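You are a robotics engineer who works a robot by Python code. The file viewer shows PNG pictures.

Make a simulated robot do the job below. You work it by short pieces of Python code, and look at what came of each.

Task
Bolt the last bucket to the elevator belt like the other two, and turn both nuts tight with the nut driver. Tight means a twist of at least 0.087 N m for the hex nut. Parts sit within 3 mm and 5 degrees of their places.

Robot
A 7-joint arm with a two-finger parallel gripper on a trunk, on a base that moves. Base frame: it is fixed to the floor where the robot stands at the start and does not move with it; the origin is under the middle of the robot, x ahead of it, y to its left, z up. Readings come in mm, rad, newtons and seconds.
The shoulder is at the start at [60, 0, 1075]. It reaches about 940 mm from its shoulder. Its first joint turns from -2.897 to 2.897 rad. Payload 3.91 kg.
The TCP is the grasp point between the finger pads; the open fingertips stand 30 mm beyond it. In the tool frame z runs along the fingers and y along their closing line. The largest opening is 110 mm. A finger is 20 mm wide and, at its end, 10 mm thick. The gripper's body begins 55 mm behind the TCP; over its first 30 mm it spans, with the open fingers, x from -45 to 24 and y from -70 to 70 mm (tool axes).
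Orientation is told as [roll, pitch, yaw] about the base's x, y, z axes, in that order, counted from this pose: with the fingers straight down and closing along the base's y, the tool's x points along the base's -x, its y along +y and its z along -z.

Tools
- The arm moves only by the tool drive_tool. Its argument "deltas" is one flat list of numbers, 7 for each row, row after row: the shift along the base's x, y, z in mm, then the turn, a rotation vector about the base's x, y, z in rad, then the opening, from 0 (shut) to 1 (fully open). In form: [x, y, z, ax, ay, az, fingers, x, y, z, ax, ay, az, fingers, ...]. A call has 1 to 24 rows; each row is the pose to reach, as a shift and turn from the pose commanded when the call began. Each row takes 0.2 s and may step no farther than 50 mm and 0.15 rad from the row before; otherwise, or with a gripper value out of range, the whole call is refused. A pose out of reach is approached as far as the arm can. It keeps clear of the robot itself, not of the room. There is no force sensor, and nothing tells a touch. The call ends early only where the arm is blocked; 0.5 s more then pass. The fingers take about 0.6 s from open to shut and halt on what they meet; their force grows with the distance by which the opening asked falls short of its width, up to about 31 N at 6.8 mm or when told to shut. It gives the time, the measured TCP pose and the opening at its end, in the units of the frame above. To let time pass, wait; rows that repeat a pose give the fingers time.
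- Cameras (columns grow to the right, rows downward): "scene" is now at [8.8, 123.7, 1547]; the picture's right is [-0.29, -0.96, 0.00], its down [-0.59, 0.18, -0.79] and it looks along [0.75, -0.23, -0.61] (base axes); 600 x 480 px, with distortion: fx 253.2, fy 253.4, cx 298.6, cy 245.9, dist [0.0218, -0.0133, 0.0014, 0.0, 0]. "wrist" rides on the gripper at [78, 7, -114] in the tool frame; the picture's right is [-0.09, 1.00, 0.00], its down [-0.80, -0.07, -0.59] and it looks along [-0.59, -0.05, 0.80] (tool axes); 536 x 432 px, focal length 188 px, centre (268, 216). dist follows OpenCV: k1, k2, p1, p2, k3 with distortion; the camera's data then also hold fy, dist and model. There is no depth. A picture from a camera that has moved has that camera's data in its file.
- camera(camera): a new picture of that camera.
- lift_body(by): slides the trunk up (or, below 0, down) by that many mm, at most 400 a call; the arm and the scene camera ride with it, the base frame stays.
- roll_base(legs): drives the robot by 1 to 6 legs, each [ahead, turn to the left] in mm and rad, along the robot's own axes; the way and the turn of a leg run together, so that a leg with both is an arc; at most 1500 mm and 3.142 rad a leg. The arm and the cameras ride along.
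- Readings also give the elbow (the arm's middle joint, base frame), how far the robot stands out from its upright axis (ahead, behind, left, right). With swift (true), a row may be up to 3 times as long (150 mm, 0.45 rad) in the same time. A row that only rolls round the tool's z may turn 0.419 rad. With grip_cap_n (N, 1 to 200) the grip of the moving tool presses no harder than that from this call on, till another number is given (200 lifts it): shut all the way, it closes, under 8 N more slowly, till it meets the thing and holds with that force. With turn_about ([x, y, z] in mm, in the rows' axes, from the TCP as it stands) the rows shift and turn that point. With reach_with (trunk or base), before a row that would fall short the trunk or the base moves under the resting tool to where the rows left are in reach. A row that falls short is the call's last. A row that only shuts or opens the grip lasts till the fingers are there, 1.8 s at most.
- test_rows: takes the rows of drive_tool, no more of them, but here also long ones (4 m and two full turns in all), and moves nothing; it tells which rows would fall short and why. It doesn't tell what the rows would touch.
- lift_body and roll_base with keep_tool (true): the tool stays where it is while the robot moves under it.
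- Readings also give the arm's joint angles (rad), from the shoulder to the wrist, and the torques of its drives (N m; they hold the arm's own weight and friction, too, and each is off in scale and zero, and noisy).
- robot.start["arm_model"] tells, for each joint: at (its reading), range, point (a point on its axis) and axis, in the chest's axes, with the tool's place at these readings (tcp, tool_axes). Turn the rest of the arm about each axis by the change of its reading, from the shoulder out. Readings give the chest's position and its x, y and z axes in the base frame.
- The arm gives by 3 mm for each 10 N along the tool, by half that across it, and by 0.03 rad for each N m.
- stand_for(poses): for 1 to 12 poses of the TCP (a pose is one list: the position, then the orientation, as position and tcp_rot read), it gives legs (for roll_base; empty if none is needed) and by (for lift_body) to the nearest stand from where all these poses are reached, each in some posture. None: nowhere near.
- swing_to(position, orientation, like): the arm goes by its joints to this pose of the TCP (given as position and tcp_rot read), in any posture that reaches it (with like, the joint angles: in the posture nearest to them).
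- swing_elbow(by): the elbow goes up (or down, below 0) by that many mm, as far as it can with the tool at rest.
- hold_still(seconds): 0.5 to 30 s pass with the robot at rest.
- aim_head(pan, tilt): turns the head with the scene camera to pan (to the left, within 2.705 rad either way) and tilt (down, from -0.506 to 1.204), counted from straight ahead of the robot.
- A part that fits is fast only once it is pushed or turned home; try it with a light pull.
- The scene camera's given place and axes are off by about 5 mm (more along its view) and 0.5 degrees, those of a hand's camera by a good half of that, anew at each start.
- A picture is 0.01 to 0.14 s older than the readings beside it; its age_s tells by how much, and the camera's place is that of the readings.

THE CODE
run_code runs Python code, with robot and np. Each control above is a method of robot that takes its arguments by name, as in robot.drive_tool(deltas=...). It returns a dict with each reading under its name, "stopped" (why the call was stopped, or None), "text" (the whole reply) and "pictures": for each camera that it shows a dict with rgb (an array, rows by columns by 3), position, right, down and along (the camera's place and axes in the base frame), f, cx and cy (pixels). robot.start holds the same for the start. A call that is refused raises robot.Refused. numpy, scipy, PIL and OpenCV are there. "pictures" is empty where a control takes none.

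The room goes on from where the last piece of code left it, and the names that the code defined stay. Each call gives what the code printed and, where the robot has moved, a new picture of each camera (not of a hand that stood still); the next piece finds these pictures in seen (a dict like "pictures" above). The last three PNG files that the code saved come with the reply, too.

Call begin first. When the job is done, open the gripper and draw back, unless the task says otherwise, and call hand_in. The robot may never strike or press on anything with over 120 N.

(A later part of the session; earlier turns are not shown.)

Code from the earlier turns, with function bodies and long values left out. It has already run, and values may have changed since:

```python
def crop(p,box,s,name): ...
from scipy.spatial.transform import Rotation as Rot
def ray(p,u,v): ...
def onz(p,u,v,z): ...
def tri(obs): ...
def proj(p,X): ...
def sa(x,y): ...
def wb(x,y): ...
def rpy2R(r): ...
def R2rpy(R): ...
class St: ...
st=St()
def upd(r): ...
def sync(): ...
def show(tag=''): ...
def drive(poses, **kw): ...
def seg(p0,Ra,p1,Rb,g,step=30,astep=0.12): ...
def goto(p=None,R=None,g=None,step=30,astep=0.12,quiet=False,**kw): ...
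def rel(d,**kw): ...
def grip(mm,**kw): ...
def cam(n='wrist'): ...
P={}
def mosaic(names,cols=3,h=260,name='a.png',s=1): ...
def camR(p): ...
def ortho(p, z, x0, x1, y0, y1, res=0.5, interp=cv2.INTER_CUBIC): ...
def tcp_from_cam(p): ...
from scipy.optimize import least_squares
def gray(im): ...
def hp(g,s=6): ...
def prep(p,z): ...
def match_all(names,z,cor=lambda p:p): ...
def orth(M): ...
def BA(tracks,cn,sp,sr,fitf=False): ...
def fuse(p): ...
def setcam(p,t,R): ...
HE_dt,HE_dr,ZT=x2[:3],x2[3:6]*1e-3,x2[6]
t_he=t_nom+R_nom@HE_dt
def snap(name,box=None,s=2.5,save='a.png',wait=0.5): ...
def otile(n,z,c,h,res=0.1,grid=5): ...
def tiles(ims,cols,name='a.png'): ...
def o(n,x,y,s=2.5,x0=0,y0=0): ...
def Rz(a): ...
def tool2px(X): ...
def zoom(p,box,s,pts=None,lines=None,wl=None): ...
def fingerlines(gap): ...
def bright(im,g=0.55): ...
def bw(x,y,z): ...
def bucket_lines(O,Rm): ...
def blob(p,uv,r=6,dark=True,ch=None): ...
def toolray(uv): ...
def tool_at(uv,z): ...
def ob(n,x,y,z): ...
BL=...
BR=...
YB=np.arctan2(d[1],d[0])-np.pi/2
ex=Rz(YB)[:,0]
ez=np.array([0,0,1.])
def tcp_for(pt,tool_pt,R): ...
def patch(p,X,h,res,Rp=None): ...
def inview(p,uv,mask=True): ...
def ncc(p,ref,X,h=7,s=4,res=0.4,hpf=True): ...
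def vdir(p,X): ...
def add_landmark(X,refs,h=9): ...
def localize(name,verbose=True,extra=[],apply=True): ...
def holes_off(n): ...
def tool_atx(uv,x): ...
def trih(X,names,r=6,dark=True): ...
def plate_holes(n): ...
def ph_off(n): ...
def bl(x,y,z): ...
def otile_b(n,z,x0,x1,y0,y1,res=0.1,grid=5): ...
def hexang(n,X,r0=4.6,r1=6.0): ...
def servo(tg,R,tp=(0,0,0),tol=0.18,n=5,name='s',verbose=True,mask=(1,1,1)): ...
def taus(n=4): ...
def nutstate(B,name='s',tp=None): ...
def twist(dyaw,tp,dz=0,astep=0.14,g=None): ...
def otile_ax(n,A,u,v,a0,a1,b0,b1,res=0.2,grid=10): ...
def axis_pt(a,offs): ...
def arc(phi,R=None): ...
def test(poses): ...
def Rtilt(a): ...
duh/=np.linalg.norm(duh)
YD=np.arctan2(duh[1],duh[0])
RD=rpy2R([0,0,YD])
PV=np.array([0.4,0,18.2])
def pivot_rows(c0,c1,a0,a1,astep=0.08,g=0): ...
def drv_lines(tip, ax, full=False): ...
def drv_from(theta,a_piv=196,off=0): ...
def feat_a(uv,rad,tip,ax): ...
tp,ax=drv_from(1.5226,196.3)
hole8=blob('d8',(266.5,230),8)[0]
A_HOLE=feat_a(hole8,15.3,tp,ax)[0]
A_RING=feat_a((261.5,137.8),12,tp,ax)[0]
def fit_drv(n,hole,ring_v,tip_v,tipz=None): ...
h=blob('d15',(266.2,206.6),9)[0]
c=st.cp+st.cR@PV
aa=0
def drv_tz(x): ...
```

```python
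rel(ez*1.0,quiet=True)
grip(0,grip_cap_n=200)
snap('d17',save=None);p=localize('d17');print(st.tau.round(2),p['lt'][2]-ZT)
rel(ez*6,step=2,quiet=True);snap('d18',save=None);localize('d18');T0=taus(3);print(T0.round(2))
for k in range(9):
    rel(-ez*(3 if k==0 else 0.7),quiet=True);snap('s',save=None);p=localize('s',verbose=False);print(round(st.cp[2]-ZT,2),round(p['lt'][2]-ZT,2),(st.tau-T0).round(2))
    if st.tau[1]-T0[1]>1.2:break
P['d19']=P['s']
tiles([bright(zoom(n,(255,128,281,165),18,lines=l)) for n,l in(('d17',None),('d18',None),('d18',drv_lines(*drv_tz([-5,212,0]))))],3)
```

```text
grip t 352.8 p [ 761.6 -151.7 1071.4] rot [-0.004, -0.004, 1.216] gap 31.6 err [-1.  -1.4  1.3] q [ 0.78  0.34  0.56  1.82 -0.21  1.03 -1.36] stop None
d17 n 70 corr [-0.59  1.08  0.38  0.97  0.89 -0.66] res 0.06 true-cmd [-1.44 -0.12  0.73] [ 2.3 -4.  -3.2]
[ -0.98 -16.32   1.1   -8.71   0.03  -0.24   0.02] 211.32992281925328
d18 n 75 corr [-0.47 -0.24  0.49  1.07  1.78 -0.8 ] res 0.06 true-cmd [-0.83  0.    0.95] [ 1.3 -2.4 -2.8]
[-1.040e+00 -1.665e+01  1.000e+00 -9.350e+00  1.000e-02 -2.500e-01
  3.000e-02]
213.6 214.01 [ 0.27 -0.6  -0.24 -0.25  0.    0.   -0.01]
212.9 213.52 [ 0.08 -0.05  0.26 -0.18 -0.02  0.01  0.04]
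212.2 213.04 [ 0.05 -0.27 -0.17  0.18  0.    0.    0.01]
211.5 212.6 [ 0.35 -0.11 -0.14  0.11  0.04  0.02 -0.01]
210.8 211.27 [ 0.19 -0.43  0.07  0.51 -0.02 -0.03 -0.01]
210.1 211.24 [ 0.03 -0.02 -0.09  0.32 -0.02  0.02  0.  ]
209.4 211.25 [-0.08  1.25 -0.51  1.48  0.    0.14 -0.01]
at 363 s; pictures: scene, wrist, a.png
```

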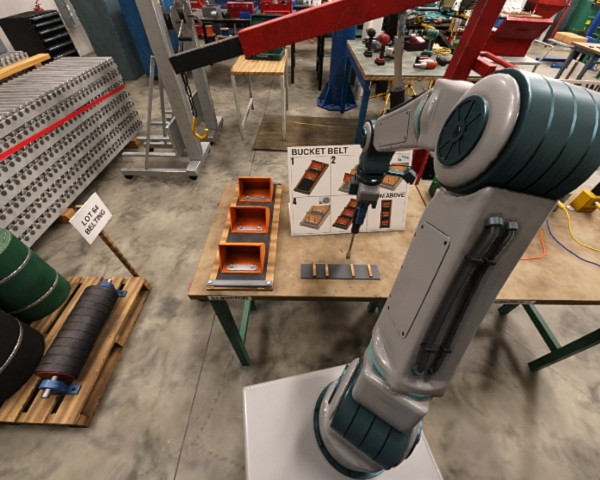

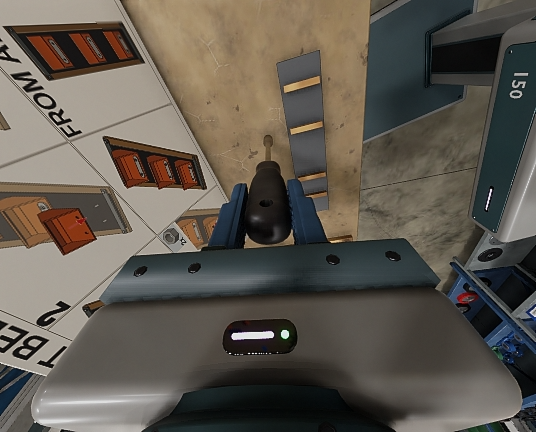

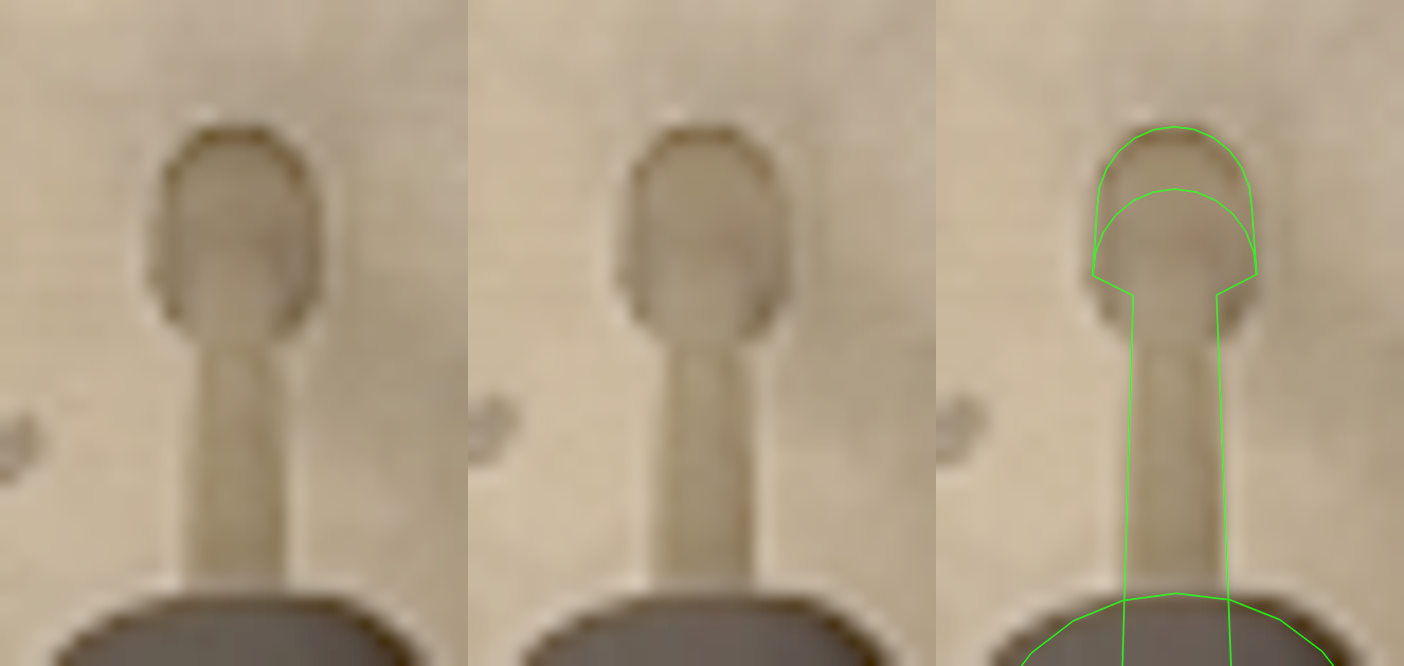

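```python
TIP=np.array([-5.0,-0.25,211.3]);DRV_HOME=(st.cp.copy(),st.cR.copy())
rel(ez*10,step=5,quiet=True)
goto(tcp_for([745,-60,1000],TIP,RD),step=25,quiet=True)
goto(tcp_for(BR-ex*20+ez*105,TIP,RD),step=25,quiet=True)
twist(YB+np.pi-YD,TIP);RB2=st.cR.copy();print(R2rpy(RB2),st.q)
goto(tcp_for(BR-ex*3+ez*30,TIP,RB2),step=15,quiet=True)
goto(tcp_for(BR+ez*6,TIP,RB2),step=6,quiet=True)
p=servo(BR+ez*5,RB2,tp=TIP,name='e0',tol=0.3,n=4);localize('e0')
tiles([bright(zoom('e0',(205,115,295,165),15,pts=proj(p,[BR,BL]),lines=drv_lines(TIP,np.array([0,0,-1.]))),0.8)],1)
```

```text
[0.         0.         2.93256971] [ 0.485  0.391  1.18   1.536 -0.365  1.459 -2.218]
servo 0 [-0.21  0.28 -1.43] [4.2 0.4 5.5]
servo 1 [ 0.58 -0.    0.15] [ 4.  -0.3  5.7]
servo 2 [0.54 0.01 0.1 ] [ 4.2 -0.2  5.9]
servo 3 [ 0.56 -0.    0.08] [ 3.8 -0.6  5.8]
e0 n 169 corr [-0.17 -0.19 -0.24 -2.12  0.98 -0.05] res 0.1 true-cmd [-1.13  0.53 -0.12] [-3.7  0.7 -5.9]
at 377 s; pictures: scene, wrist, a.png
```

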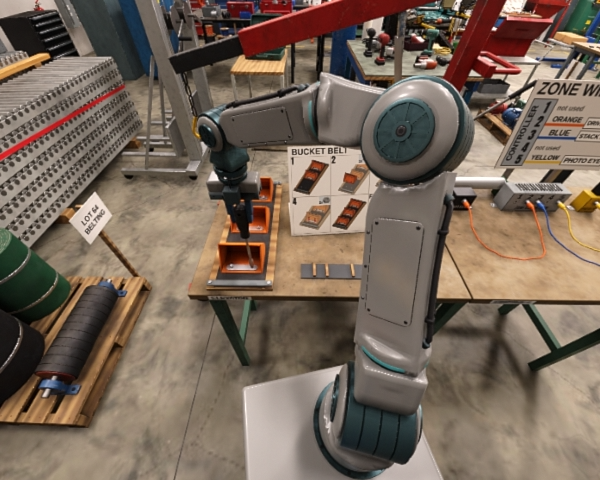

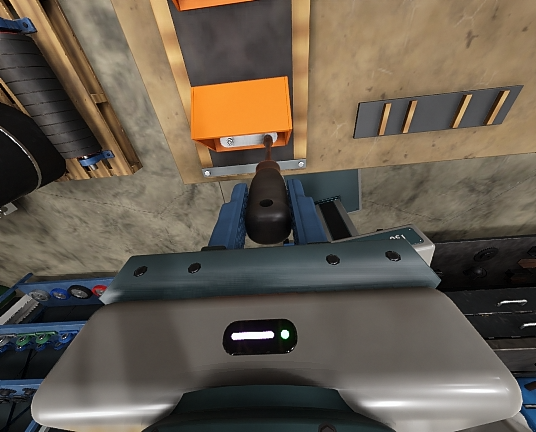

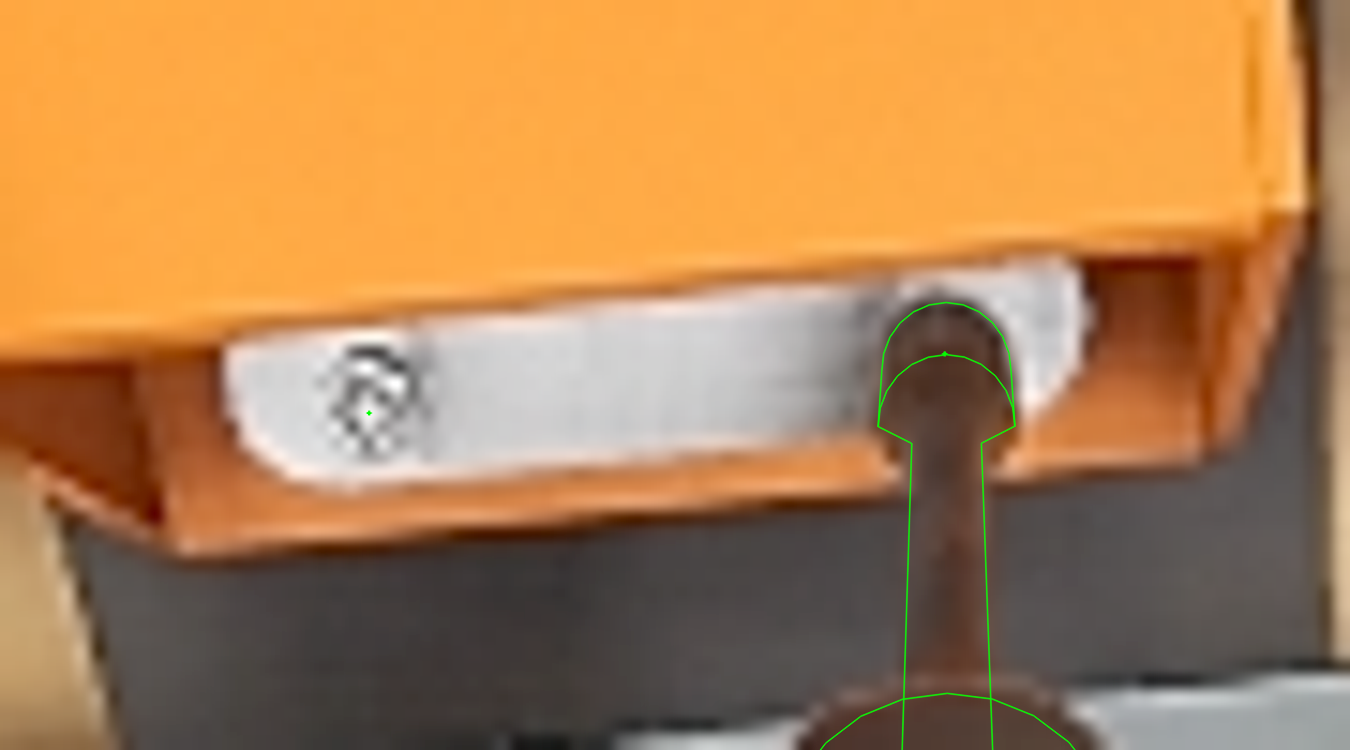

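```python
def tipstate(B,name='s',T0=None,quiet=False):
    snap(name,save=None,wait=0.5);p=localize(name,verbose=False)
    t,R=(p['lt'],p['lR']) if 'lt' in p else (p['ft'],p['fR'])
    o_=t+R@TIP-B;cz=(st.cp+st.cR@TIP-B)
    if not quiet: print('loc' if 'lt' in p else 'RAW','off',o_.round(2),'cmd',cz.round(2),'yaw',round(R2rpy(R)[2],3),'dyaw',round(Rot.from_matrix(R@st.cR.T).as_rotvec()[2]*1e3,1),'tau',' '.join('%.2f'%x for x in(st.tau-(0 if T0 is None else T0))),'gap',st.gap)
    return o_,cz
T0=taus(3)
for k in range(9):
    rel(-ez*(4 if k==0 else 1),quiet=True);o_,cz=tipstate(BR,T0=T0)
    if o_[2]-cz[2]>1.8: break
```

```text
loc off [ 0.02 -0.61  1.07] cmd [0.72 0.23 1.05] yaw 2.927 dyaw -5.8 tau -0.59 0.31 -0.11 -0.42 -0.01 0.01 0.01 gap 31.6
loc off [ 0.34 -0.31  0.25] cmd [0.72 0.23 0.05] yaw 2.927 dyaw -5.7 tau -0.02 -0.46 -0.21 -0.18 -0.01 -0.03 0.02 gap 31.6
loc off [ 0.4  -0.22 -0.25] cmd [ 0.72  0.23 -0.95] yaw 2.927 dyaw -5.6 tau -0.10 -0.13 -0.04 -0.28 0.02 -0.02 -0.02 gap 31.6
loc off [ 0.59 -0.07 -0.81] cmd [ 0.72  0.23 -1.95] yaw 2.927 dyaw -5.7 tau 0.04 0.59 -0.43 1.24 0.04 -0.03 0.02 gap 31.6
loc off [ 0.62 -0.1  -0.85] cmd [ 0.72  0.23 -2.95] yaw 2.927 dyaw -5.9 tau 0.08 1.20 -1.17 1.63 -0.12 0.14 -0.02 gap 31.6
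at 384 s; pictures: scene, wrist
```

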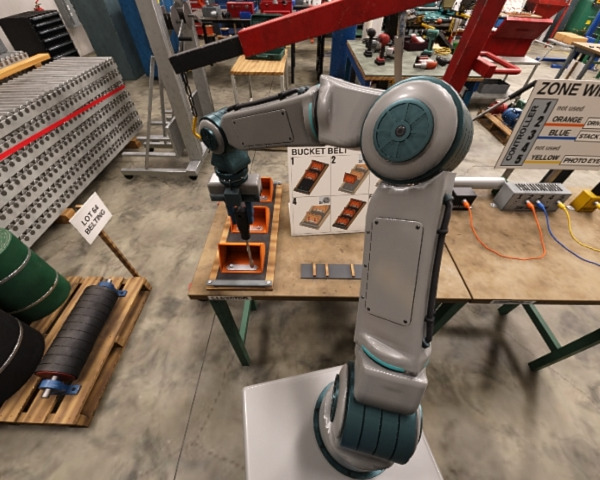

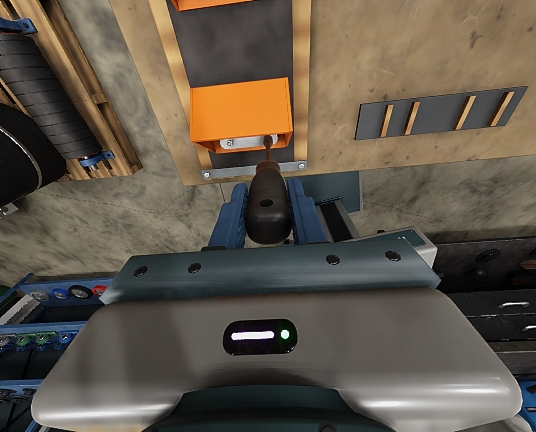

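```python
rel(ez*3.5,quiet=True)
rel([-0.7,0,0],quiet=True);tipstate(BR,T0=T0)
rel(-ez*3.3,step=1.2,quiet=True);o_,cz=tipstate(BR,T0=T0)
for da in (0.1,-0.2,-0.1,-0.1,-0.15,-0.15,-0.15,-0.15):
    twist(da,TIP,astep=0.04);o_,cz=tipstate(BR,T0=T0)
    if o_[2]<-1.6: break
```

```text
loc off [-0.64 -1.31  0.66] cmd [0.02 0.23 0.55] yaw 2.927 dyaw -5.9 tau -0.04 -0.19 -0.18 0.25 -0.01 0.00 0.02 gap 31.6
loc off [-0.48 -1.21 -0.83] cmd [ 0.02  0.23 -2.75] yaw 2.927 dyaw -6.0 tau -0.22 1.46 -0.72 1.08 0.07 -0.05 0.05 gap 31.6
loc off [-0.24 -1.03 -0.84] cmd [ 0.02  0.23 -2.75] yaw 3.033 dyaw 0.9 tau -0.38 1.48 -0.34 1.39 0.11 -0.14 0.01 gap 31.6
loc off [-0.83 -0.52 -0.86] cmd [ 0.02  0.23 -2.75] yaw 2.829 dyaw -3.3 tau -0.11 1.53 -0.92 1.36 0.08 -0.06 -0.02 gap 31.6
loc off [-0.86 -0.42 -0.78] cmd [ 0.02  0.23 -2.75] yaw 2.732 dyaw -0.5 tau 0.14 1.62 -1.22 1.18 -0.07 -0.09 -0.02 gap 31.6
loc off [-0.93 -0.32 -0.84] cmd [ 0.02  0.23 -2.75] yaw 2.632 dyaw -1.0 tau -0.37 1.61 -1.21 1.51 0.14 -0.01 0.04 gap 31.6
loc off [-0.97 -0.06 -0.93] cmd [ 0.02  0.23 -2.75] yaw 2.481 dyaw -1.2 tau -0.20 1.86 -1.31 1.33 0.03 -0.05 0.00 gap 31.6
loc off [-1.1   0.16 -0.78] cmd [ 0.02  0.23 -2.75] yaw 2.337 dyaw 4.4 tau -0.09 1.56 -1.69 1.15 0.04 -0.07 0.00 gap 31.6
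loc off [-1.02  0.31 -0.86] cmd [ 0.02  0.23 -2.75] yaw 2.184 dyaw 1.5 tau -0.10 1.52 -1.60 1.17 0.12 -0.04 0.01 gap 31.6
loc off [-0.98  0.47 -0.99] cmd [ 0.02  0.23 -2.75] yaw 2.032 dyaw -0.7 tau -0.05 1.64 -1.95 1.23 0.09 0.00 0.02 gap 31.6
at 399 s; pictures: scene, wrist
```

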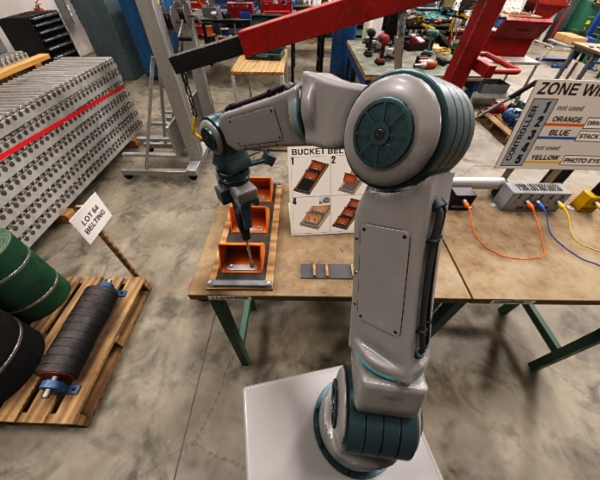

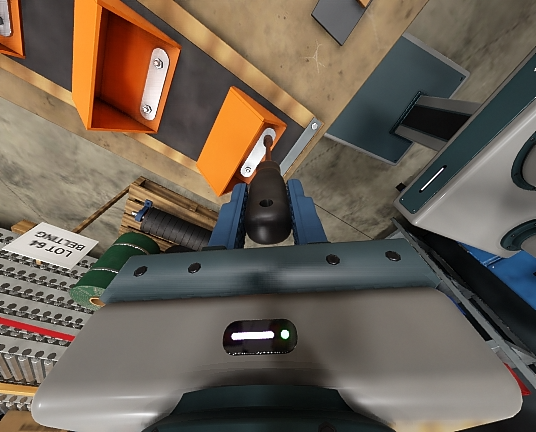

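```python
rel(ez*12,step=4,quiet=True)
Rw=lambda yaw: rpy2R([0,0,yaw])
Y0=YB+2*np.pi/3
goto(tcp_for(BL+ez*8,TIP,Rw(Y0)),Rw(Y0),step=15,quiet=True)
goto(tcp_for(BL+ez*2,TIP,Rw(Y0)),step=4,quiet=True)
o_,cz=tipstate(BL);bias=(o_-cz)[:2]
LOG=[]
def peck(B,yaw,xy,ztop,up=1.8,dn=2.6):
    global bias
    R=Rw(yaw);c=np.r_[np.array(xy)-bias,0]
    cur=st.cp+st.cR@TIP
    rows=[(tcp_for([cur[0],cur[1],B[2]+ztop+up],TIP,st.cR),st.cR,0)]*2
    rows+=seg(rows[0][0],st.cR,tcp_for(B+c+ez*(ztop+up),TIP,R),R,0,astep=0.1)
    rows+=[rows[-1]]+[(tcp_for(B+c+ez*z,TIP,R),R,0) for z in np.linspace(ztop+up,ztop-dn,4)[1:]]
    drive(rows);o_,cz=tipstate(B,quiet=True)
    ok=o_[2]<ztop-0.9
    if not ok: bias=0.6*bias+0.4*(o_-cz)[:2]
    Rl=P['s'].get('lR',st.R);et=Rl.T@np.r_[o_[:2],0]
    LOG.append((yaw,o_,ok));print('yaw %.1f'%np.degrees((yaw-YB+np.pi/6)%(np.pi/3)-np.pi/6),'off',o_.round(2),'tool',et[:2].round(2),'tau2 %.1f'%st.tau[1],'IN' if ok else '')
    return ok
for d_ in (0,-4,4,-8,8,0,-12,12,-4,4):
    if peck(BL,Y0+np.radians(d_),(0,0),-0.6): break
```

```text
loc off [-1.67  0.85  1.96] cmd [0. 0. 2.] yaw 1.887 dyaw 1.5 tau -0.50 -18.62 3.01 -9.09 0.01 -0.23 0.04 gap 31.6
yaw -0.0 off [ 0.66 -0.38 -0.51] tool [ 0.56 -0.51] tau2 -16.2 
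yaw -4.0 off [-0.26 -0.28 -0.37] tool [0.21 0.32] tau2 -15.9 
yaw 4.0 off [ 1.13 -0.63 -0.5 ] tool [ 1.01 -0.81] tau2 -16.2 
yaw -8.0 off [ 1.45 -1.62 -0.09] tool [ 1.85 -1.15] tau2 -16.2 
yaw 8.0 off [ 0.68  0.36 -0.41] tool [-0.03 -0.77] tau2 -17.5 
yaw -0.0 off [-0.29 -0.72 -0.44] tool [0.59 0.5 ] tau2 -16.1 
yaw -12.0 off [-0.56  0.38  0.17] tool [-0.43  0.52] tau2 -16.2 
yaw 12.0 off [-0.21  0.07 -0.49] tool [-0.17  0.15] tau2 -16.2 
yaw -4.0 off [ 0.36 -0.24 -0.3 ] tool [ 0.32 -0.29] tau2 -15.9 
yaw 4.0 off [ 0.48 -0.37 -0.48] tool [ 0.52 -0.31] tau2 -16.6
at 427 s; pictures: scene, wrist
```

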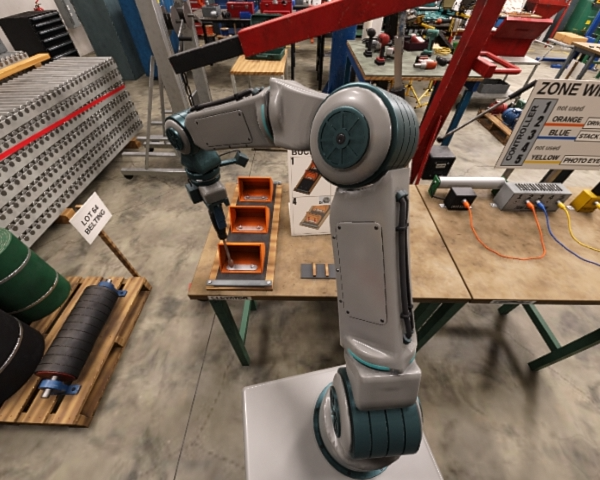

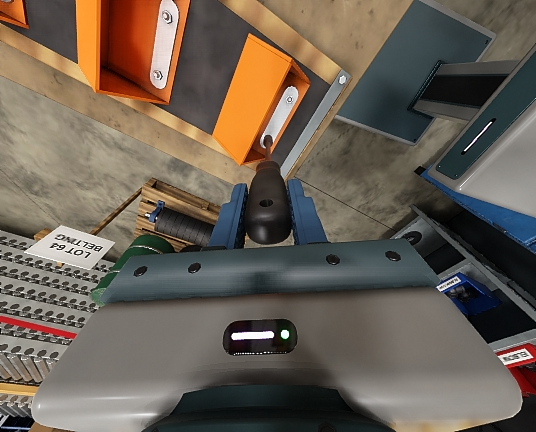

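```python
localize('s')
rel(ez*12,step=4,quiet=True)
snap('e1',save=None);localize('e1')
h=blob('e1',(265.8,202.5),9)[0];print(h,blob('d18',(265.8,202.5),9)[0],tool_atx(h,10.3))
goto(tcp_for(BL-ex*38+ez*8,TIP,st.cR),step=10,quiet=True)
snap('e2',save=None);localize('e2')
tiles([bright(zoom(n,(255,128,281,165),18,lines=l),0.8) for n,l in(('e1',None),('e2',None),('e2',drv_lines(TIP,np.array([0,0,-1.]))))],3)
```

```text
s n 40 corr [-0.28 -0.42 -0.38 -0.65  3.08  0.03] res 0.12 true-cmd [ 0.22 -0.3   2.7 ] [-1.4  0.4  1.5]
e1 n 42 corr [-1.11 -0.36  0.22 -0.11  0.79  0.71] res 0.12 true-cmd [-0.13  0.5   0.2 ] [-2.1  1.7  1. ]
[265.52049386 202.81930018] [264.48349863 203.39972863] [10.3        -0.38608963 -3.36464089]
e2 n 32 corr [-1.14 -0.23 -0.07  0.15  0.32 -0.21] res 0.13 true-cmd [-1.5  -0.79  0.56] [-0.8  0.8  0.8]
at 430 s; pictures: scene, wrist, a.png
```

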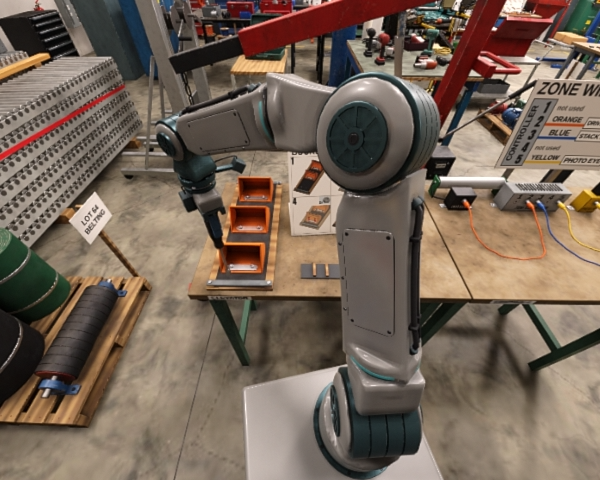

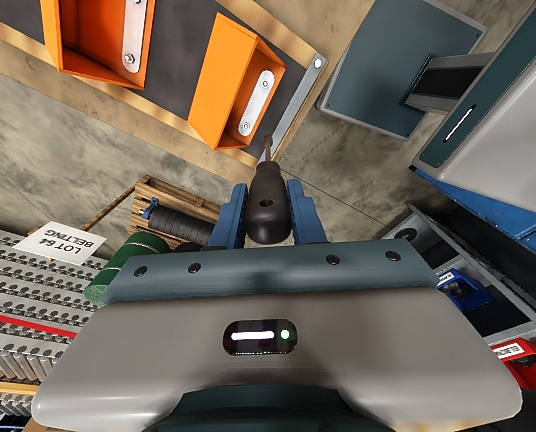

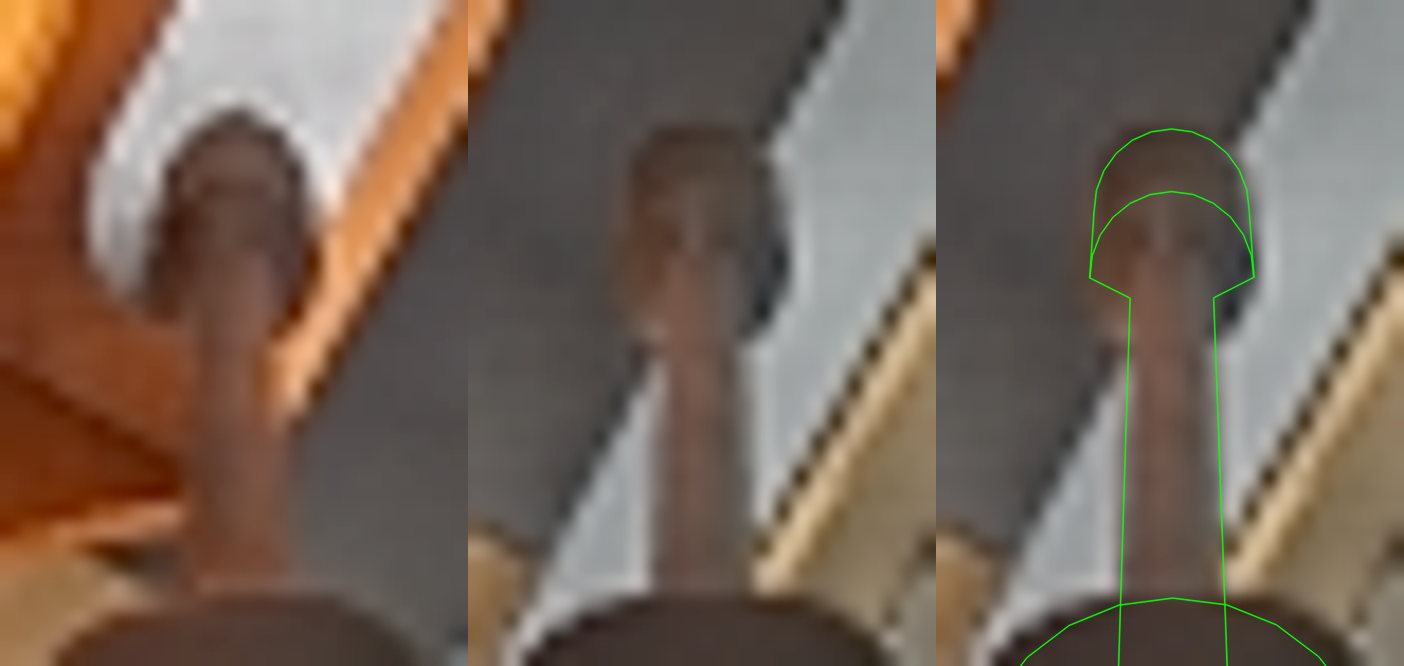

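```python
TIP=np.array([-5.0,-0.45,211.3])
goto(tcp_for(BL+ez*10,TIP,st.cR),step=10,quiet=True)
twist(YB-R2rpy(st.cR)[2],TIP)
goto(tcp_for(BL+ez*2,TIP,Rw(YB)),Rw(YB),step=4,quiet=True)
o_,cz=tipstate(BL);localize('s');bias=(o_-cz)[:2]
def wiggle(B,yaw0,zc,r0,r1,n=24,amp=10,ph=0):
    rows=[]
    for k in range(n):
        r=r0+(r1-r0)*k/(n-1);a=2*np.pi*k/11.3+ph;R=Rw(yaw0+np.radians(amp)*np.sin(2*np.pi*k/6.1))
        rows.append((tcp_for(B+np.r_[r*np.cos(a)-bias[0],r*np.sin(a)-bias[1],zc],TIP,R),R,0))
    drive(rows)
goto(tcp_for(BL+np.r_[-bias,-2.8],TIP,Rw(YB)),step=1.5,quiet=True);o_,cz=tipstate(BL)
for r0,r1 in((0,0.6),(0.6,1.1),(1.1,1.6),(1.6,2.1)):
    if o_[2]<-1.5: break
    wiggle(BL,YB,-2.8,r0,r1);o_,cz=tipstate(BL)
```

```text
loc off [ 0.9  -0.14  2.18] cmd [0. 0. 2.] yaw -0.207 dyaw 1.8 tau -0.99 -19.82 0.75 -9.81 0.04 -0.26 0.03 gap 31.6
s n 177 corr [ 0.22  1.03 -0.32  0.03  0.46  0.46] res 0.09 true-cmd [0.1  0.26 0.16] [-1.9 -3.8  1.8]
loc off [ 0.41 -0.18 -2.41] cmd [-0.9   0.14 -2.8 ] yaw -0.208 dyaw 1.4 tau -1.66 -19.67 0.99 -9.29 0.30 -0.08 0.08 gap 31.6
at 438 s; pictures: scene, wrist
```

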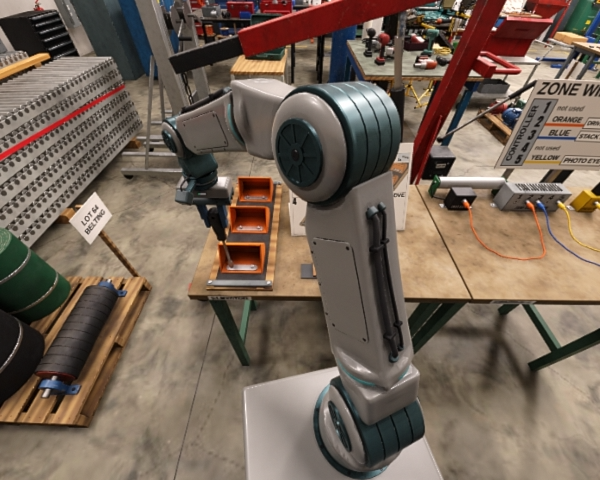

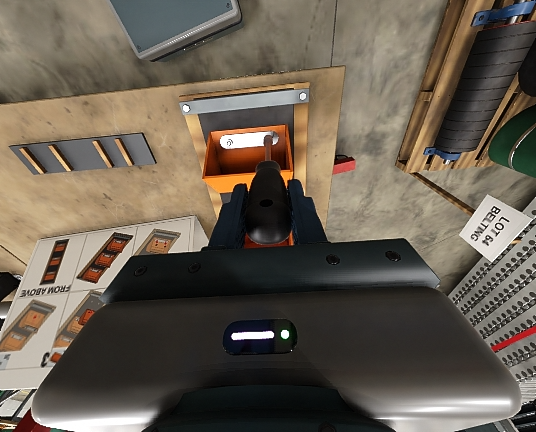

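```python
goto(tcp_for(BL+np.array([-0.3,0,-3.8]),TIP,Rw(YB)),quiet=True);tipstate(BL)
for k in range(7):
    rel(-ez,quiet=True);o_,cz=tipstate(BL)
    if o_[2]-cz[2]>1.7: break
```

```text
loc off [ 0.41 -0.19 -2.88] cmd [-0.3  0.  -3.8] yaw -0.207 dyaw 1.6 tau -1.49 -19.29 0.80 -9.24 0.15 -0.02 0.05 gap 31.6
loc off [ 0.43 -0.22 -3.34] cmd [-0.3  0.  -4.8] yaw -0.208 dyaw 1.3 tau -1.39 -19.11 0.97 -9.23 0.31 0.03 0.05 gap 31.6
loc off [ 0.44 -0.14 -4.83] cmd [-0.3  0.  -5.8] yaw -0.208 dyaw 1.3 tau -1.33 -19.51 1.11 -9.45 0.24 -0.10 0.05 gap 31.6
loc off [ 0.47 -0.25 -6.31] cmd [-0.3  0.  -6.8] yaw -0.208 dyaw 1.3 tau -1.31 -19.11 1.15 -9.30 0.37 -0.06 0.01 gap 31.6
loc off [ 0.37 -0.14 -7.82] cmd [-0.3  0.  -7.8] yaw -0.208 dyaw 1.4 tau -1.52 -19.80 0.69 -9.21 0.32 -0.18 0.03 gap 31.6
loc off [ 0.38 -0.2  -8.75] cmd [-0.3  0.  -8.8] yaw -0.208 dyaw 1.3 tau -1.63 -19.32 1.23 -9.27 0.32 -0.17 0.06 gap 31.6
loc off [ 0.43 -0.09 -9.22] cmd [-0.3  0.  -9.8] yaw -0.208 dyaw 1.5 tau -1.42 -19.63 0.90 -9.48 0.22 -0.25 0.01 gap 31.6
loc off [ 0.36 -0.12 -9.17] cmd [ -0.3   0.  -10.8] yaw -0.207 dyaw 1.7 tau -1.43 -17.30 0.84 -8.18 0.37 -0.11 0.00 gap 31.6
at 446 s; pictures: scene, wrist
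```

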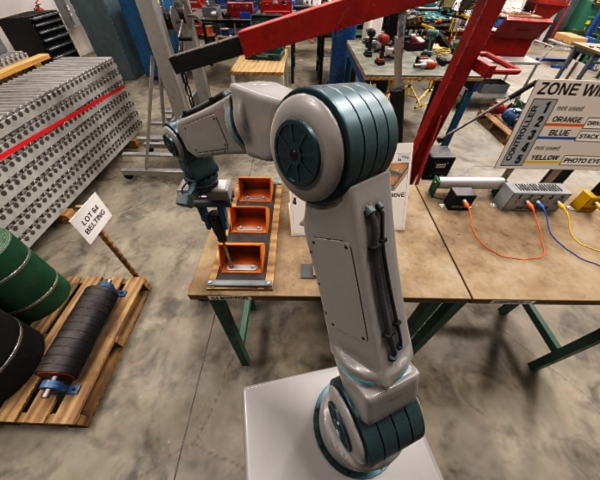

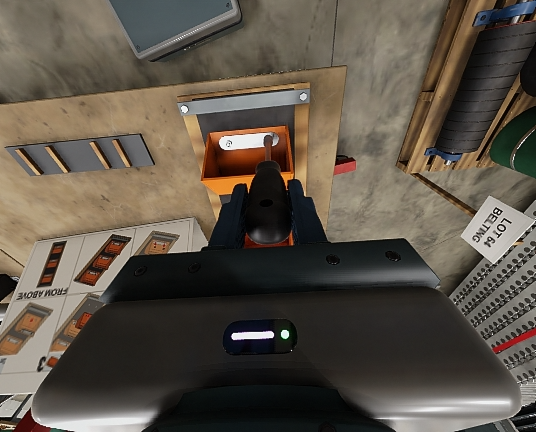

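```python
TIP=np.array([-4.55,-0.35,211.3])
goto(tcp_for(BL+np.array([-0.3,0,-8.0]),TIP,Rw(YB)),quiet=True);tipstate(BL)
for k in range(4):
    twist(-np.pi/6,TIP,astep=0.1);tipstate(BL)
print(st.q)
```

```text
loc off [-0.11 -0.11 -7.54] cmd [-0.3  0.  -8. ] yaw -0.208 dyaw 1.5 tau -1.39 -19.14 0.93 -9.75 0.31 -0.01 0.04 gap 31.6
loc off [ 0.02 -0.17 -8.02] cmd [-0.3  0.  -8. ] yaw -0.732 dyaw 0.2 tau -0.99 -19.38 0.61 -9.16 0.36 -0.07 -0.03 gap 31.6
loc off [-0.14 -0.2  -7.33] cmd [-0.3  0.  -8. ] yaw -1.255 dyaw 0.8 tau -0.87 -20.40 -0.09 -10.46 0.09 -0.24 -0.04 gap 31.6
loc off [-0.14 -0.1  -8.9 ] cmd [-0.3  0.  -8. ] yaw -1.782 dyaw -1.8 tau -1.15 -19.55 -0.39 -9.19 0.05 -0.30 -0.02 gap 31.6
loc off [-0.28  0.06 -7.93] cmd [-0.3  0.  -8. ] yaw -2.302 dyaw 1.6 tau -0.90 -20.50 -1.13 -10.51 -0.12 -0.12 -0.02 gap 31.6
[-0.469  0.401  0.005  1.583  0.     1.154  2.779]
at 455 s; pictures: scene, wrist
```

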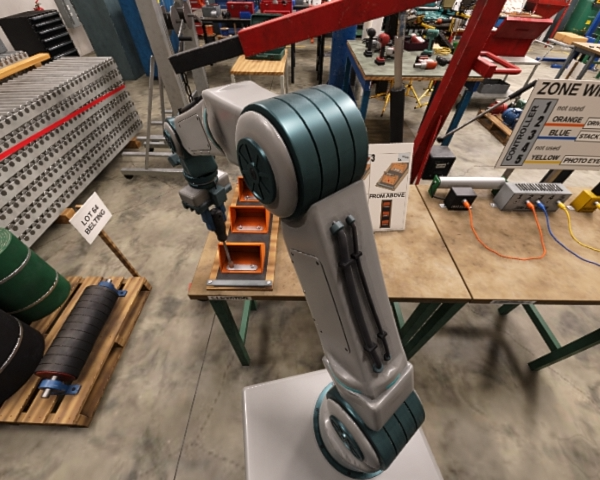

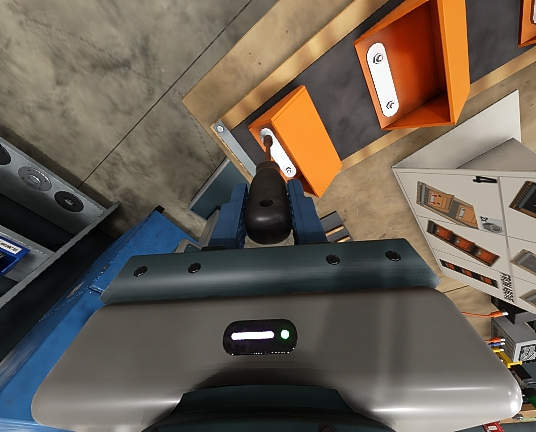

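```python
def cyaw():
    return st.uy
st.uy=YB-2*np.pi/3
def turn(B,dyaw,z=None,astep=0.14):
    twist(dyaw,TIP,astep=astep);st.uy+=dyaw
def settip(B,xyz,step=3):
    goto(tcp_for(B+np.array(xyz,float),TIP,st.cR),step=step,quiet=True)
def engage(B,ztop,verbose=True):
    global bias
    y0=st.uy
    for attempt in range(6):
        dy=np.radians([0,3,-4,8,-9,14][attempt])
        cur=st.cp+st.cR@TIP-B
        settip(B,[cur[0],cur[1],max(cur[2],2.0)])
        goto(tcp_for(B+ez*2.0,TIP,Rw(y0+dy)),Rw(y0+dy),step=3,quiet=True)
        o_,cz=tipstate(B,quiet=not verbose);bias=np.clip((o_-cz)[:2],-1.5,1.5)*0.8
        settip(B,np.r_[-bias,ztop-2.3],step=1.5);o_,cz=tipstate(B,quiet=not verbose)
        for r0,r1 in((0,0.7),(0.7,1.4)):
            if o_[2]<ztop-0.9: break
            wiggle(B,y0+dy,ztop-2.3,r0,r1,ph=attempt);o_,cz=tipstate(B,quiet=not verbose)
        if o_[2]<ztop-0.9:
            goto(tcp_for(B+np.r_[-bias*0.5,ztop-2.6],TIP,Rw(y0)),Rw(y0),quiet=True)
            settip(B,np.r_[-bias*0.5,-8.2],step=1.5);o_,cz=tipstate(B,quiet=not verbose)
            print('engaged, attempt',attempt,'depth',o_[2].round(2));return o_[2]<-7
    return False
def rewind(B,to):
    cur=st.cp+st.cR@TIP-B
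    settip(B,[cur[0],cur[1],4],step=3);turn(B,to-st.uy,astep=0.28 if False else 0.145)
YS=YB+np.pi;YE=YB-2*np.pi/3
rewind(BL,YS+0.02);turnsL=1/3
ok=engage(BL,-0.5-turnsL)
```

```text
loc off [-0.67 -0.84  1.72] cmd [0. 0. 2.] yaw 2.949 dyaw -3.1 tau -0.80 -18.81 4.72 -8.74 -0.01 -0.22 0.07 gap 31.6
loc off [-0.12  0.16 -2.85] cmd [ 0.53  0.67 -3.13] yaw 2.949 dyaw -3.2 tau -0.81 -19.00 4.73 -8.71 -0.05 -0.25 0.05 gap 31.6
loc off [-0.2   0.14 -8.51] cmd [ 0.27  0.34 -8.2 ] yaw 2.949 dyaw -3.2 tau -0.47 -18.80 4.30 -8.87 -0.19 -0.02 0.03 gap 31.6
engaged, attempt 0 depth -8.51
at 470 s; pictures: scene, wrist
```

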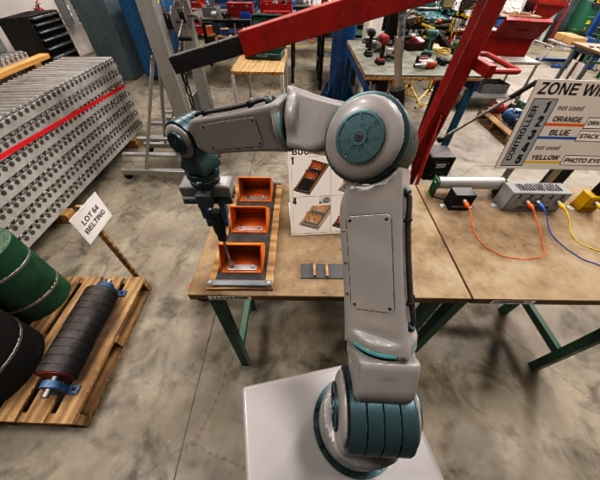

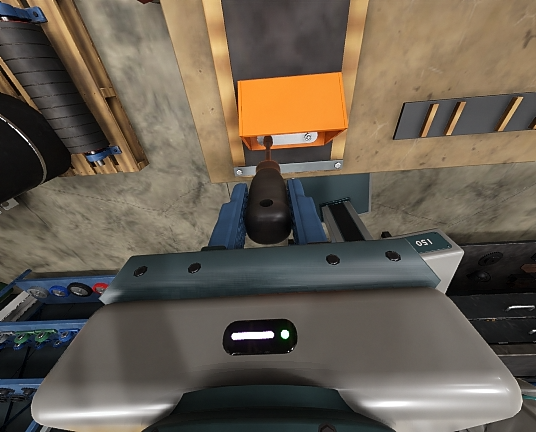

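```python
def stroke(B,to,step=np.radians(20),thr=0.11,log=None):
    out=[]
    while st.uy>to+1e-3:
        turn(B,-min(step,st.uy-to),astep=0.12);out.append(st.tau[6])
        if abs(st.tau[6]-0.02)>thr:
            t7=taus(3)[6];print('torque',st.tau[6],t7,'at yaw',round(st.uy,3))
            if abs(t7-0.02)>0.07: print(out);return True
    print(' '.join('%.2f'%x for x in out),'mean',np.mean(out).round(3));return False
hit=stroke(BL,YE);tipstate(BL)
if not hit:
    turnsL+=5/6;rewind(BL,YS+0.02)
    if engage(BL,-0.5-turnsL):
        hit=stroke(BL,YE);tipstate(BL)
        if not hit: turnsL+=5/6
print(turnsL)
```

```text
-0.03 -0.04 0.00 0.03 0.03 0.01 -0.01 0.09 0.02 0.01 0.00 -0.02 0.02 -0.04 -0.03 0.05 mean 0.006
loc off [-0.22 -0.01 -7.9 ] cmd [ 0.27  0.34 -8.2 ] yaw -2.303 dyaw 0.2 tau -0.14 -20.49 -1.87 -9.73 -0.45 0.00 -0.05 gap 31.6
loc off [-1.45 -0.22  2.76] cmd [0. 0. 2.] yaw 2.954 dyaw 1.8 tau -0.80 -18.84 4.28 -8.89 -0.01 -0.25 0.03 gap 31.6
loc off [ 0.08  0.11 -3.42] cmd [ 1.16  0.17 -3.97] yaw 2.954 dyaw 1.5 tau -0.97 -19.15 4.39 -8.78 -0.04 -0.27 0.01 gap 31.6
loc off [-0.26  0.03 -8.02] cmd [ 0.58  0.09 -8.2 ] yaw 2.955 dyaw 2.0 tau -1.19 -18.97 4.27 -8.82 0.02 -0.21 0.01 gap 31.6
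engaged, attempt 0 depth -8.02
0.01 0.02 -0.03 0.06 0.06 0.00 0.02 -0.02 0.03 0.06 0.00 -0.03 0.04 -0.03 0.02 0.04 mean 0.016
loc off [-0.15  0.03 -9.08] cmd [ 0.58  0.09 -8.2 ] yaw -2.3 dyaw 3.8 tau -0.14 -21.18 -1.73 -11.24 -0.28 -0.71 0.03 gap 31.6
2.0
at 520 s; pictures: scene, wrist
```

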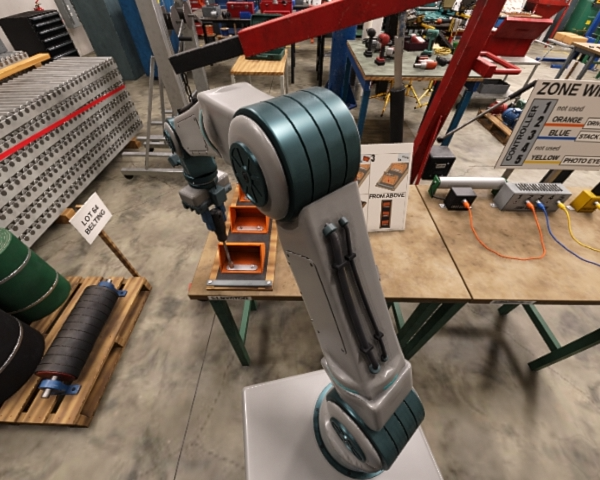

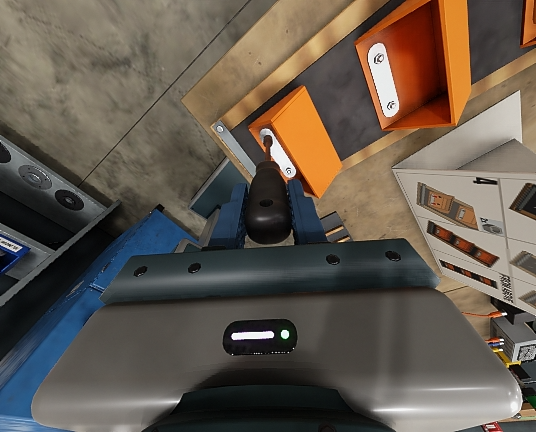

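```python
def nut_top(B,zexp):
    y0=st.uy;R=Rw(y0-np.pi/6)
    goto(tcp_for(B+ez*2.0,TIP,R),R,step=3,quiet=True)
    o_,cz=tipstate(B,quiet=True);b=np.clip((o_-cz)[:2],-1.5,1.5)*0.8
    settip(B,np.r_[-b,zexp+0.5],step=1.5)
    for k in range(7):
        rel(-ez,quiet=True);o_,cz=tipstate(B,quiet=True)
        if o_[2]-cz[2]>1.7: break
    print('nut top',o_.round(2),cz.round(2))
    settip(B,np.r_[-b,2.0]);goto(tcp_for(B+ez*2.0,TIP,Rw(y0)),Rw(y0),step=3,quiet=True)
    return o_[2]
rewind(BL,YS+0.02);ztL=nut_top(BL,-2.5)
```

```text
nut top [ 0.27  0.13 -2.45] [ 0.62  0.93 -5.  ]
at 538 s; pictures: scene, wrist
```

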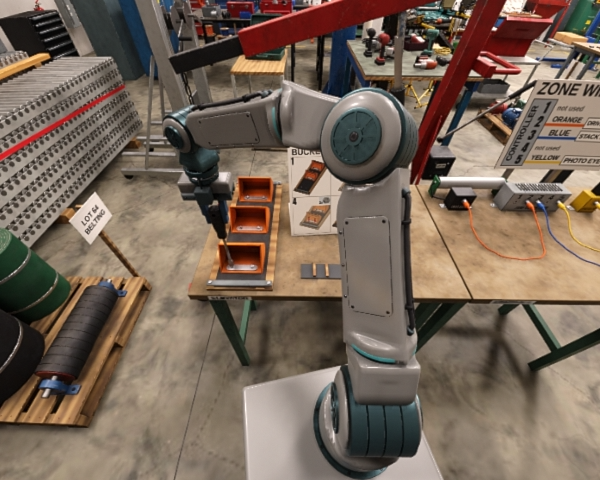

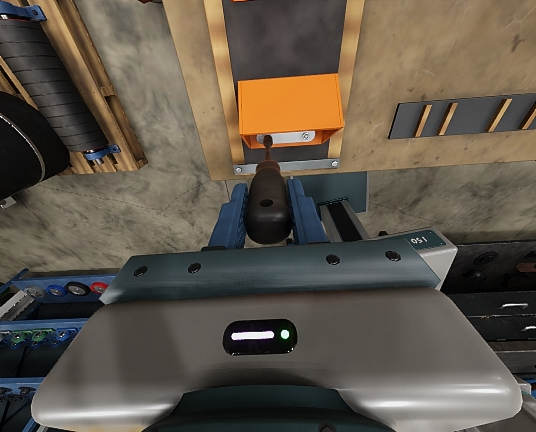

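```python
if engage(BL,ztL):
    hit=stroke(BL,YE,step=np.radians(10));tipstate(BL)
    if not hit:
        turnsL+=5/6;rewind(BL,YS+0.02);print(engage(BL,-0.5-turnsL))
print(turnsL,hit)
```

```text
loc off [-0.23 -1.79  1.76] cmd [ 0. -0.  2.] yaw 2.954 dyaw 1.2 tau -0.81 -18.76 3.95 -9.11 0.00 -0.23 0.04 gap 31.6
loc off [-0.75 -1.23 -2.37] cmd [ 0.18  1.2  -4.75] yaw 2.954 dyaw 1.1 tau -1.15 -16.36 2.96 -6.98 0.03 -0.33 0.02 gap 31.6
loc off [-0.65 -0.72 -2.35] cmd [ 0.87  1.35 -4.75] yaw 2.778 dyaw -1.7 tau -1.37 -16.00 2.99 -7.06 0.07 -0.52 0.03 gap 31.6
loc off [-0.23 -0.52 -2.41] cmd [ 1.55  1.51 -4.75] yaw 2.776 dyaw -3.6 tau -0.73 -16.27 2.62 -7.16 -0.12 -0.61 0.03 gap 31.6
loc off [-0.02 -0.55  2.17] cmd [0. 0. 2.] yaw 3.004 dyaw -1.4 tau -1.19 -18.83 4.18 -8.91 0.03 -0.25 0.07 gap 31.6
loc off [-0.03  0.16 -2.85] cmd [ 0.02  0.44 -4.75] yaw 3.003 dyaw -2.0 tau -0.85 -16.36 2.98 -6.98 -0.03 -0.20 0.01 gap 31.6
loc off [ 0.01  0.14 -5.1 ] cmd [ 0.26  1.1  -4.75] yaw 2.836 dyaw 4.1 tau -0.64 -19.45 3.90 -8.92 0.15 -0.18 -0.05 gap 31.6
loc off [-0.15  0.04 -7.75] cmd [ 0.01  0.22 -8.2 ] yaw 2.949 dyaw -3.9 tau 0.33 -18.52 3.56 -8.12 -0.23 0.03 -0.06 gap 31.6
engaged, attempt 1 depth -7.75
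0.03 0.05 -0.02 0.06 -0.03 0.02 0.08 -0.02 0.06 0.09 -0.04 0.03 0.02 0.08 -0.02 0.07 0.06 0.06 0.04 0.02 0.09 -0.01 0.08 -0.01 0.04 0.10 0.09 0.06 0.05 0.04 0.04 mean 0.039
loc off [-0.09  0.05 -7.79] cmd [ 0.01  0.22 -8.2 ] yaw -2.299 dyaw 4.4 tau 0.06 -21.10 -1.96 -10.09 -0.44 0.02 0.03 gap 31.6
loc off [ 0.6  -2.45  2.47] cmd [0. 0. 2.] yaw 2.95 dyaw -2.2 tau -0.99 -18.71 3.78 -9.23 0.02 -0.24 0.05 gap 31.6
loc off [-0.38 -1.18 -3.13] cmd [-0.48  1.2  -5.63] yaw 2.95 dyaw -2.4 tau -1.34 -17.11 3.22 -7.74 0.11 -0.26 0.04 gap 31.6
loc off [-1.44  0.12 -3.1 ] cmd [ 0.2   1.35 -5.63] yaw 2.777 dyaw -2.4 tau -1.20 -16.14 2.53 -7.20 -0.02 -0.48 0.06 gap 31.6
loc off [-1.13  0.46 -3.02] cmd [ 0.88  1.51 -5.63] yaw 2.778 dyaw -1.3 tau -0.99 -17.15 3.03 -7.84 -0.17 -0.38 0.02 gap 31.6
loc off [-0.76 -1.16  2.51] cmd [0. 0. 2.] yaw 3.001 dyaw -4.2 tau -1.18 -19.50 4.03 -9.26 0.00 -0.25 0.04 gap 31.6
loc off [ 0.05 -0.4  -3.09] cmd [ 0.61  0.93 -5.63] yaw 3.001 dyaw -4.4 tau -0.97 -17.39 3.24 -7.66 0.05 -0.24 0.02 gap 31.6
loc off [ 0.48 -0.78 -3.14] cmd [ 0.85  1.59 -5.63] yaw 2.835 dyaw 3.6 tau -1.43 -16.71 3.11 -7.64 0.16 -0.43 0.06 gap 31.6
loc off [ 0.25 -0.52 -3.05] cmd [ 1.09  2.25 -5.63] yaw 2.836 dyaw 4.1 tau -1.50 -16.99 3.45 -7.55 0.22 -0.54 0.04 gap 31.6
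loc off [-0.83 -1.84  3.39] cmd [0. 0. 2.] yaw 2.878 dyaw -4.5 tau -0.85 -18.85 3.73 -9.02 -0.01 -0.26 0.02 gap 31.6
loc off [ 0.47 -0.87 -3.03] cmd [ 0.66  1.2  -5.63] yaw 2.879 dyaw -3.8 tau -1.02 -17.39 3.16 -7.66 -0.03 -0.36 0.07 gap 31.6
loc off [ 0.13 -0.51 -3.25] cmd [ 0.24  1.76 -5.63] yaw 2.714 dyaw 4.1 tau -1.49 -16.79 3.15 -7.31 0.27 -0.29 0.01 gap 31.6
loc off [-0.59 -0.05 -3.19] cmd [-0.19  2.31 -5.63] yaw 2.707 dyaw -2.7 tau -1.24 -16.80 2.81 -7.36 0.10 -0.28 0.00 gap 31.6
loc off [-0.06 -0.77  3.04] cmd [0. 0. 2.] yaw 3.09 dyaw -2.7 tau -1.09 -19.13 3.78 -8.97 0.05 -0.28 0.06 gap 31.6
loc off [ 0.52 -0.28 -3.35] cmd [ 0.05  0.61 -5.63] yaw 3.089 dyaw -3.0 tau -0.87 -18.07 3.26 -7.49 -0.08 -0.15 0.01 gap 31.6
loc off [-0.75 -0.77 -3.26] cmd [-0.65  0.56 -5.63] yaw 2.918 dyaw -1.5 tau -1.49 -16.91 3.32 -7.03 0.31 -0.25 0.00 gap 31.6
loc off [-0.97 -0.26 -3.32] cmd [-1.35  0.5  -5.63] yaw 2.921 dyaw 2.4 tau -1.26 -16.71 3.13 -6.87 0.31 -0.03 0.01 gap 31.6
loc off [-0.36 -2.1   2.21] cmd [0. 0. 2.] yaw 2.797 dyaw 1.2 tau -0.84 -18.81 3.39 -9.08 0.03 -0.23 0.02 gap 31.6
loc off [-0.72 -0.44 -3.16] cmd [ 0.29  1.2  -5.63] yaw 2.796 dyaw 0.6 tau -1.33 -16.12 2.80 -6.98 0.08 -0.40 0.00 gap 31.6
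loc off [-0.78  0.32 -3.27] cmd [-0.04  0.58 -5.63] yaw 2.617 dyaw -5.9 tau -1.36 -16.81 2.85 -7.30 0.26 -0.25 0.05 gap 31.6
loc off [-1.21  0.17 -3.24] cmd [-0.37 -0.04 -5.63] yaw 2.626 dyaw 3.2 tau -1.15 -15.47 2.33 -6.20 0.25 -0.10 -0.01 gap 31.6
loc off [-0.49 -1.44  2.65] cmd [0. 0. 2.] yaw -3.088 dyaw -1.3 tau -1.07 -18.81 4.17 -8.97 0.03 -0.25 0.08 gap 31.6
loc off [-0.66 -0.86 -3.3 ] cmd [ 0.39  1.16 -5.63] yaw -3.088 dyaw -2.2 tau -1.48 -17.42 3.56 -7.83 0.10 -0.34 0.03 gap 31.6
loc off [-0.33  0.05 -5.56] cmd [ 0.74  0.54 -5.63] yaw 3.02 dyaw -3.9 tau -0.80 -19.11 3.89 -9.33 -0.15 -0.17 -0.01 gap 31.6
loc off [-0.37  0.   -7.57] cmd [ 0.2   0.58 -8.2 ] yaw 2.95 dyaw -2.4 tau -0.04 -19.00 2.58 -8.45 -0.33 0.12 0.02 gap 31.6
engaged, attempt 5 depth -7.57
True
2.8333333333333335 False
at 689 s; pictures: scene, wrist
```

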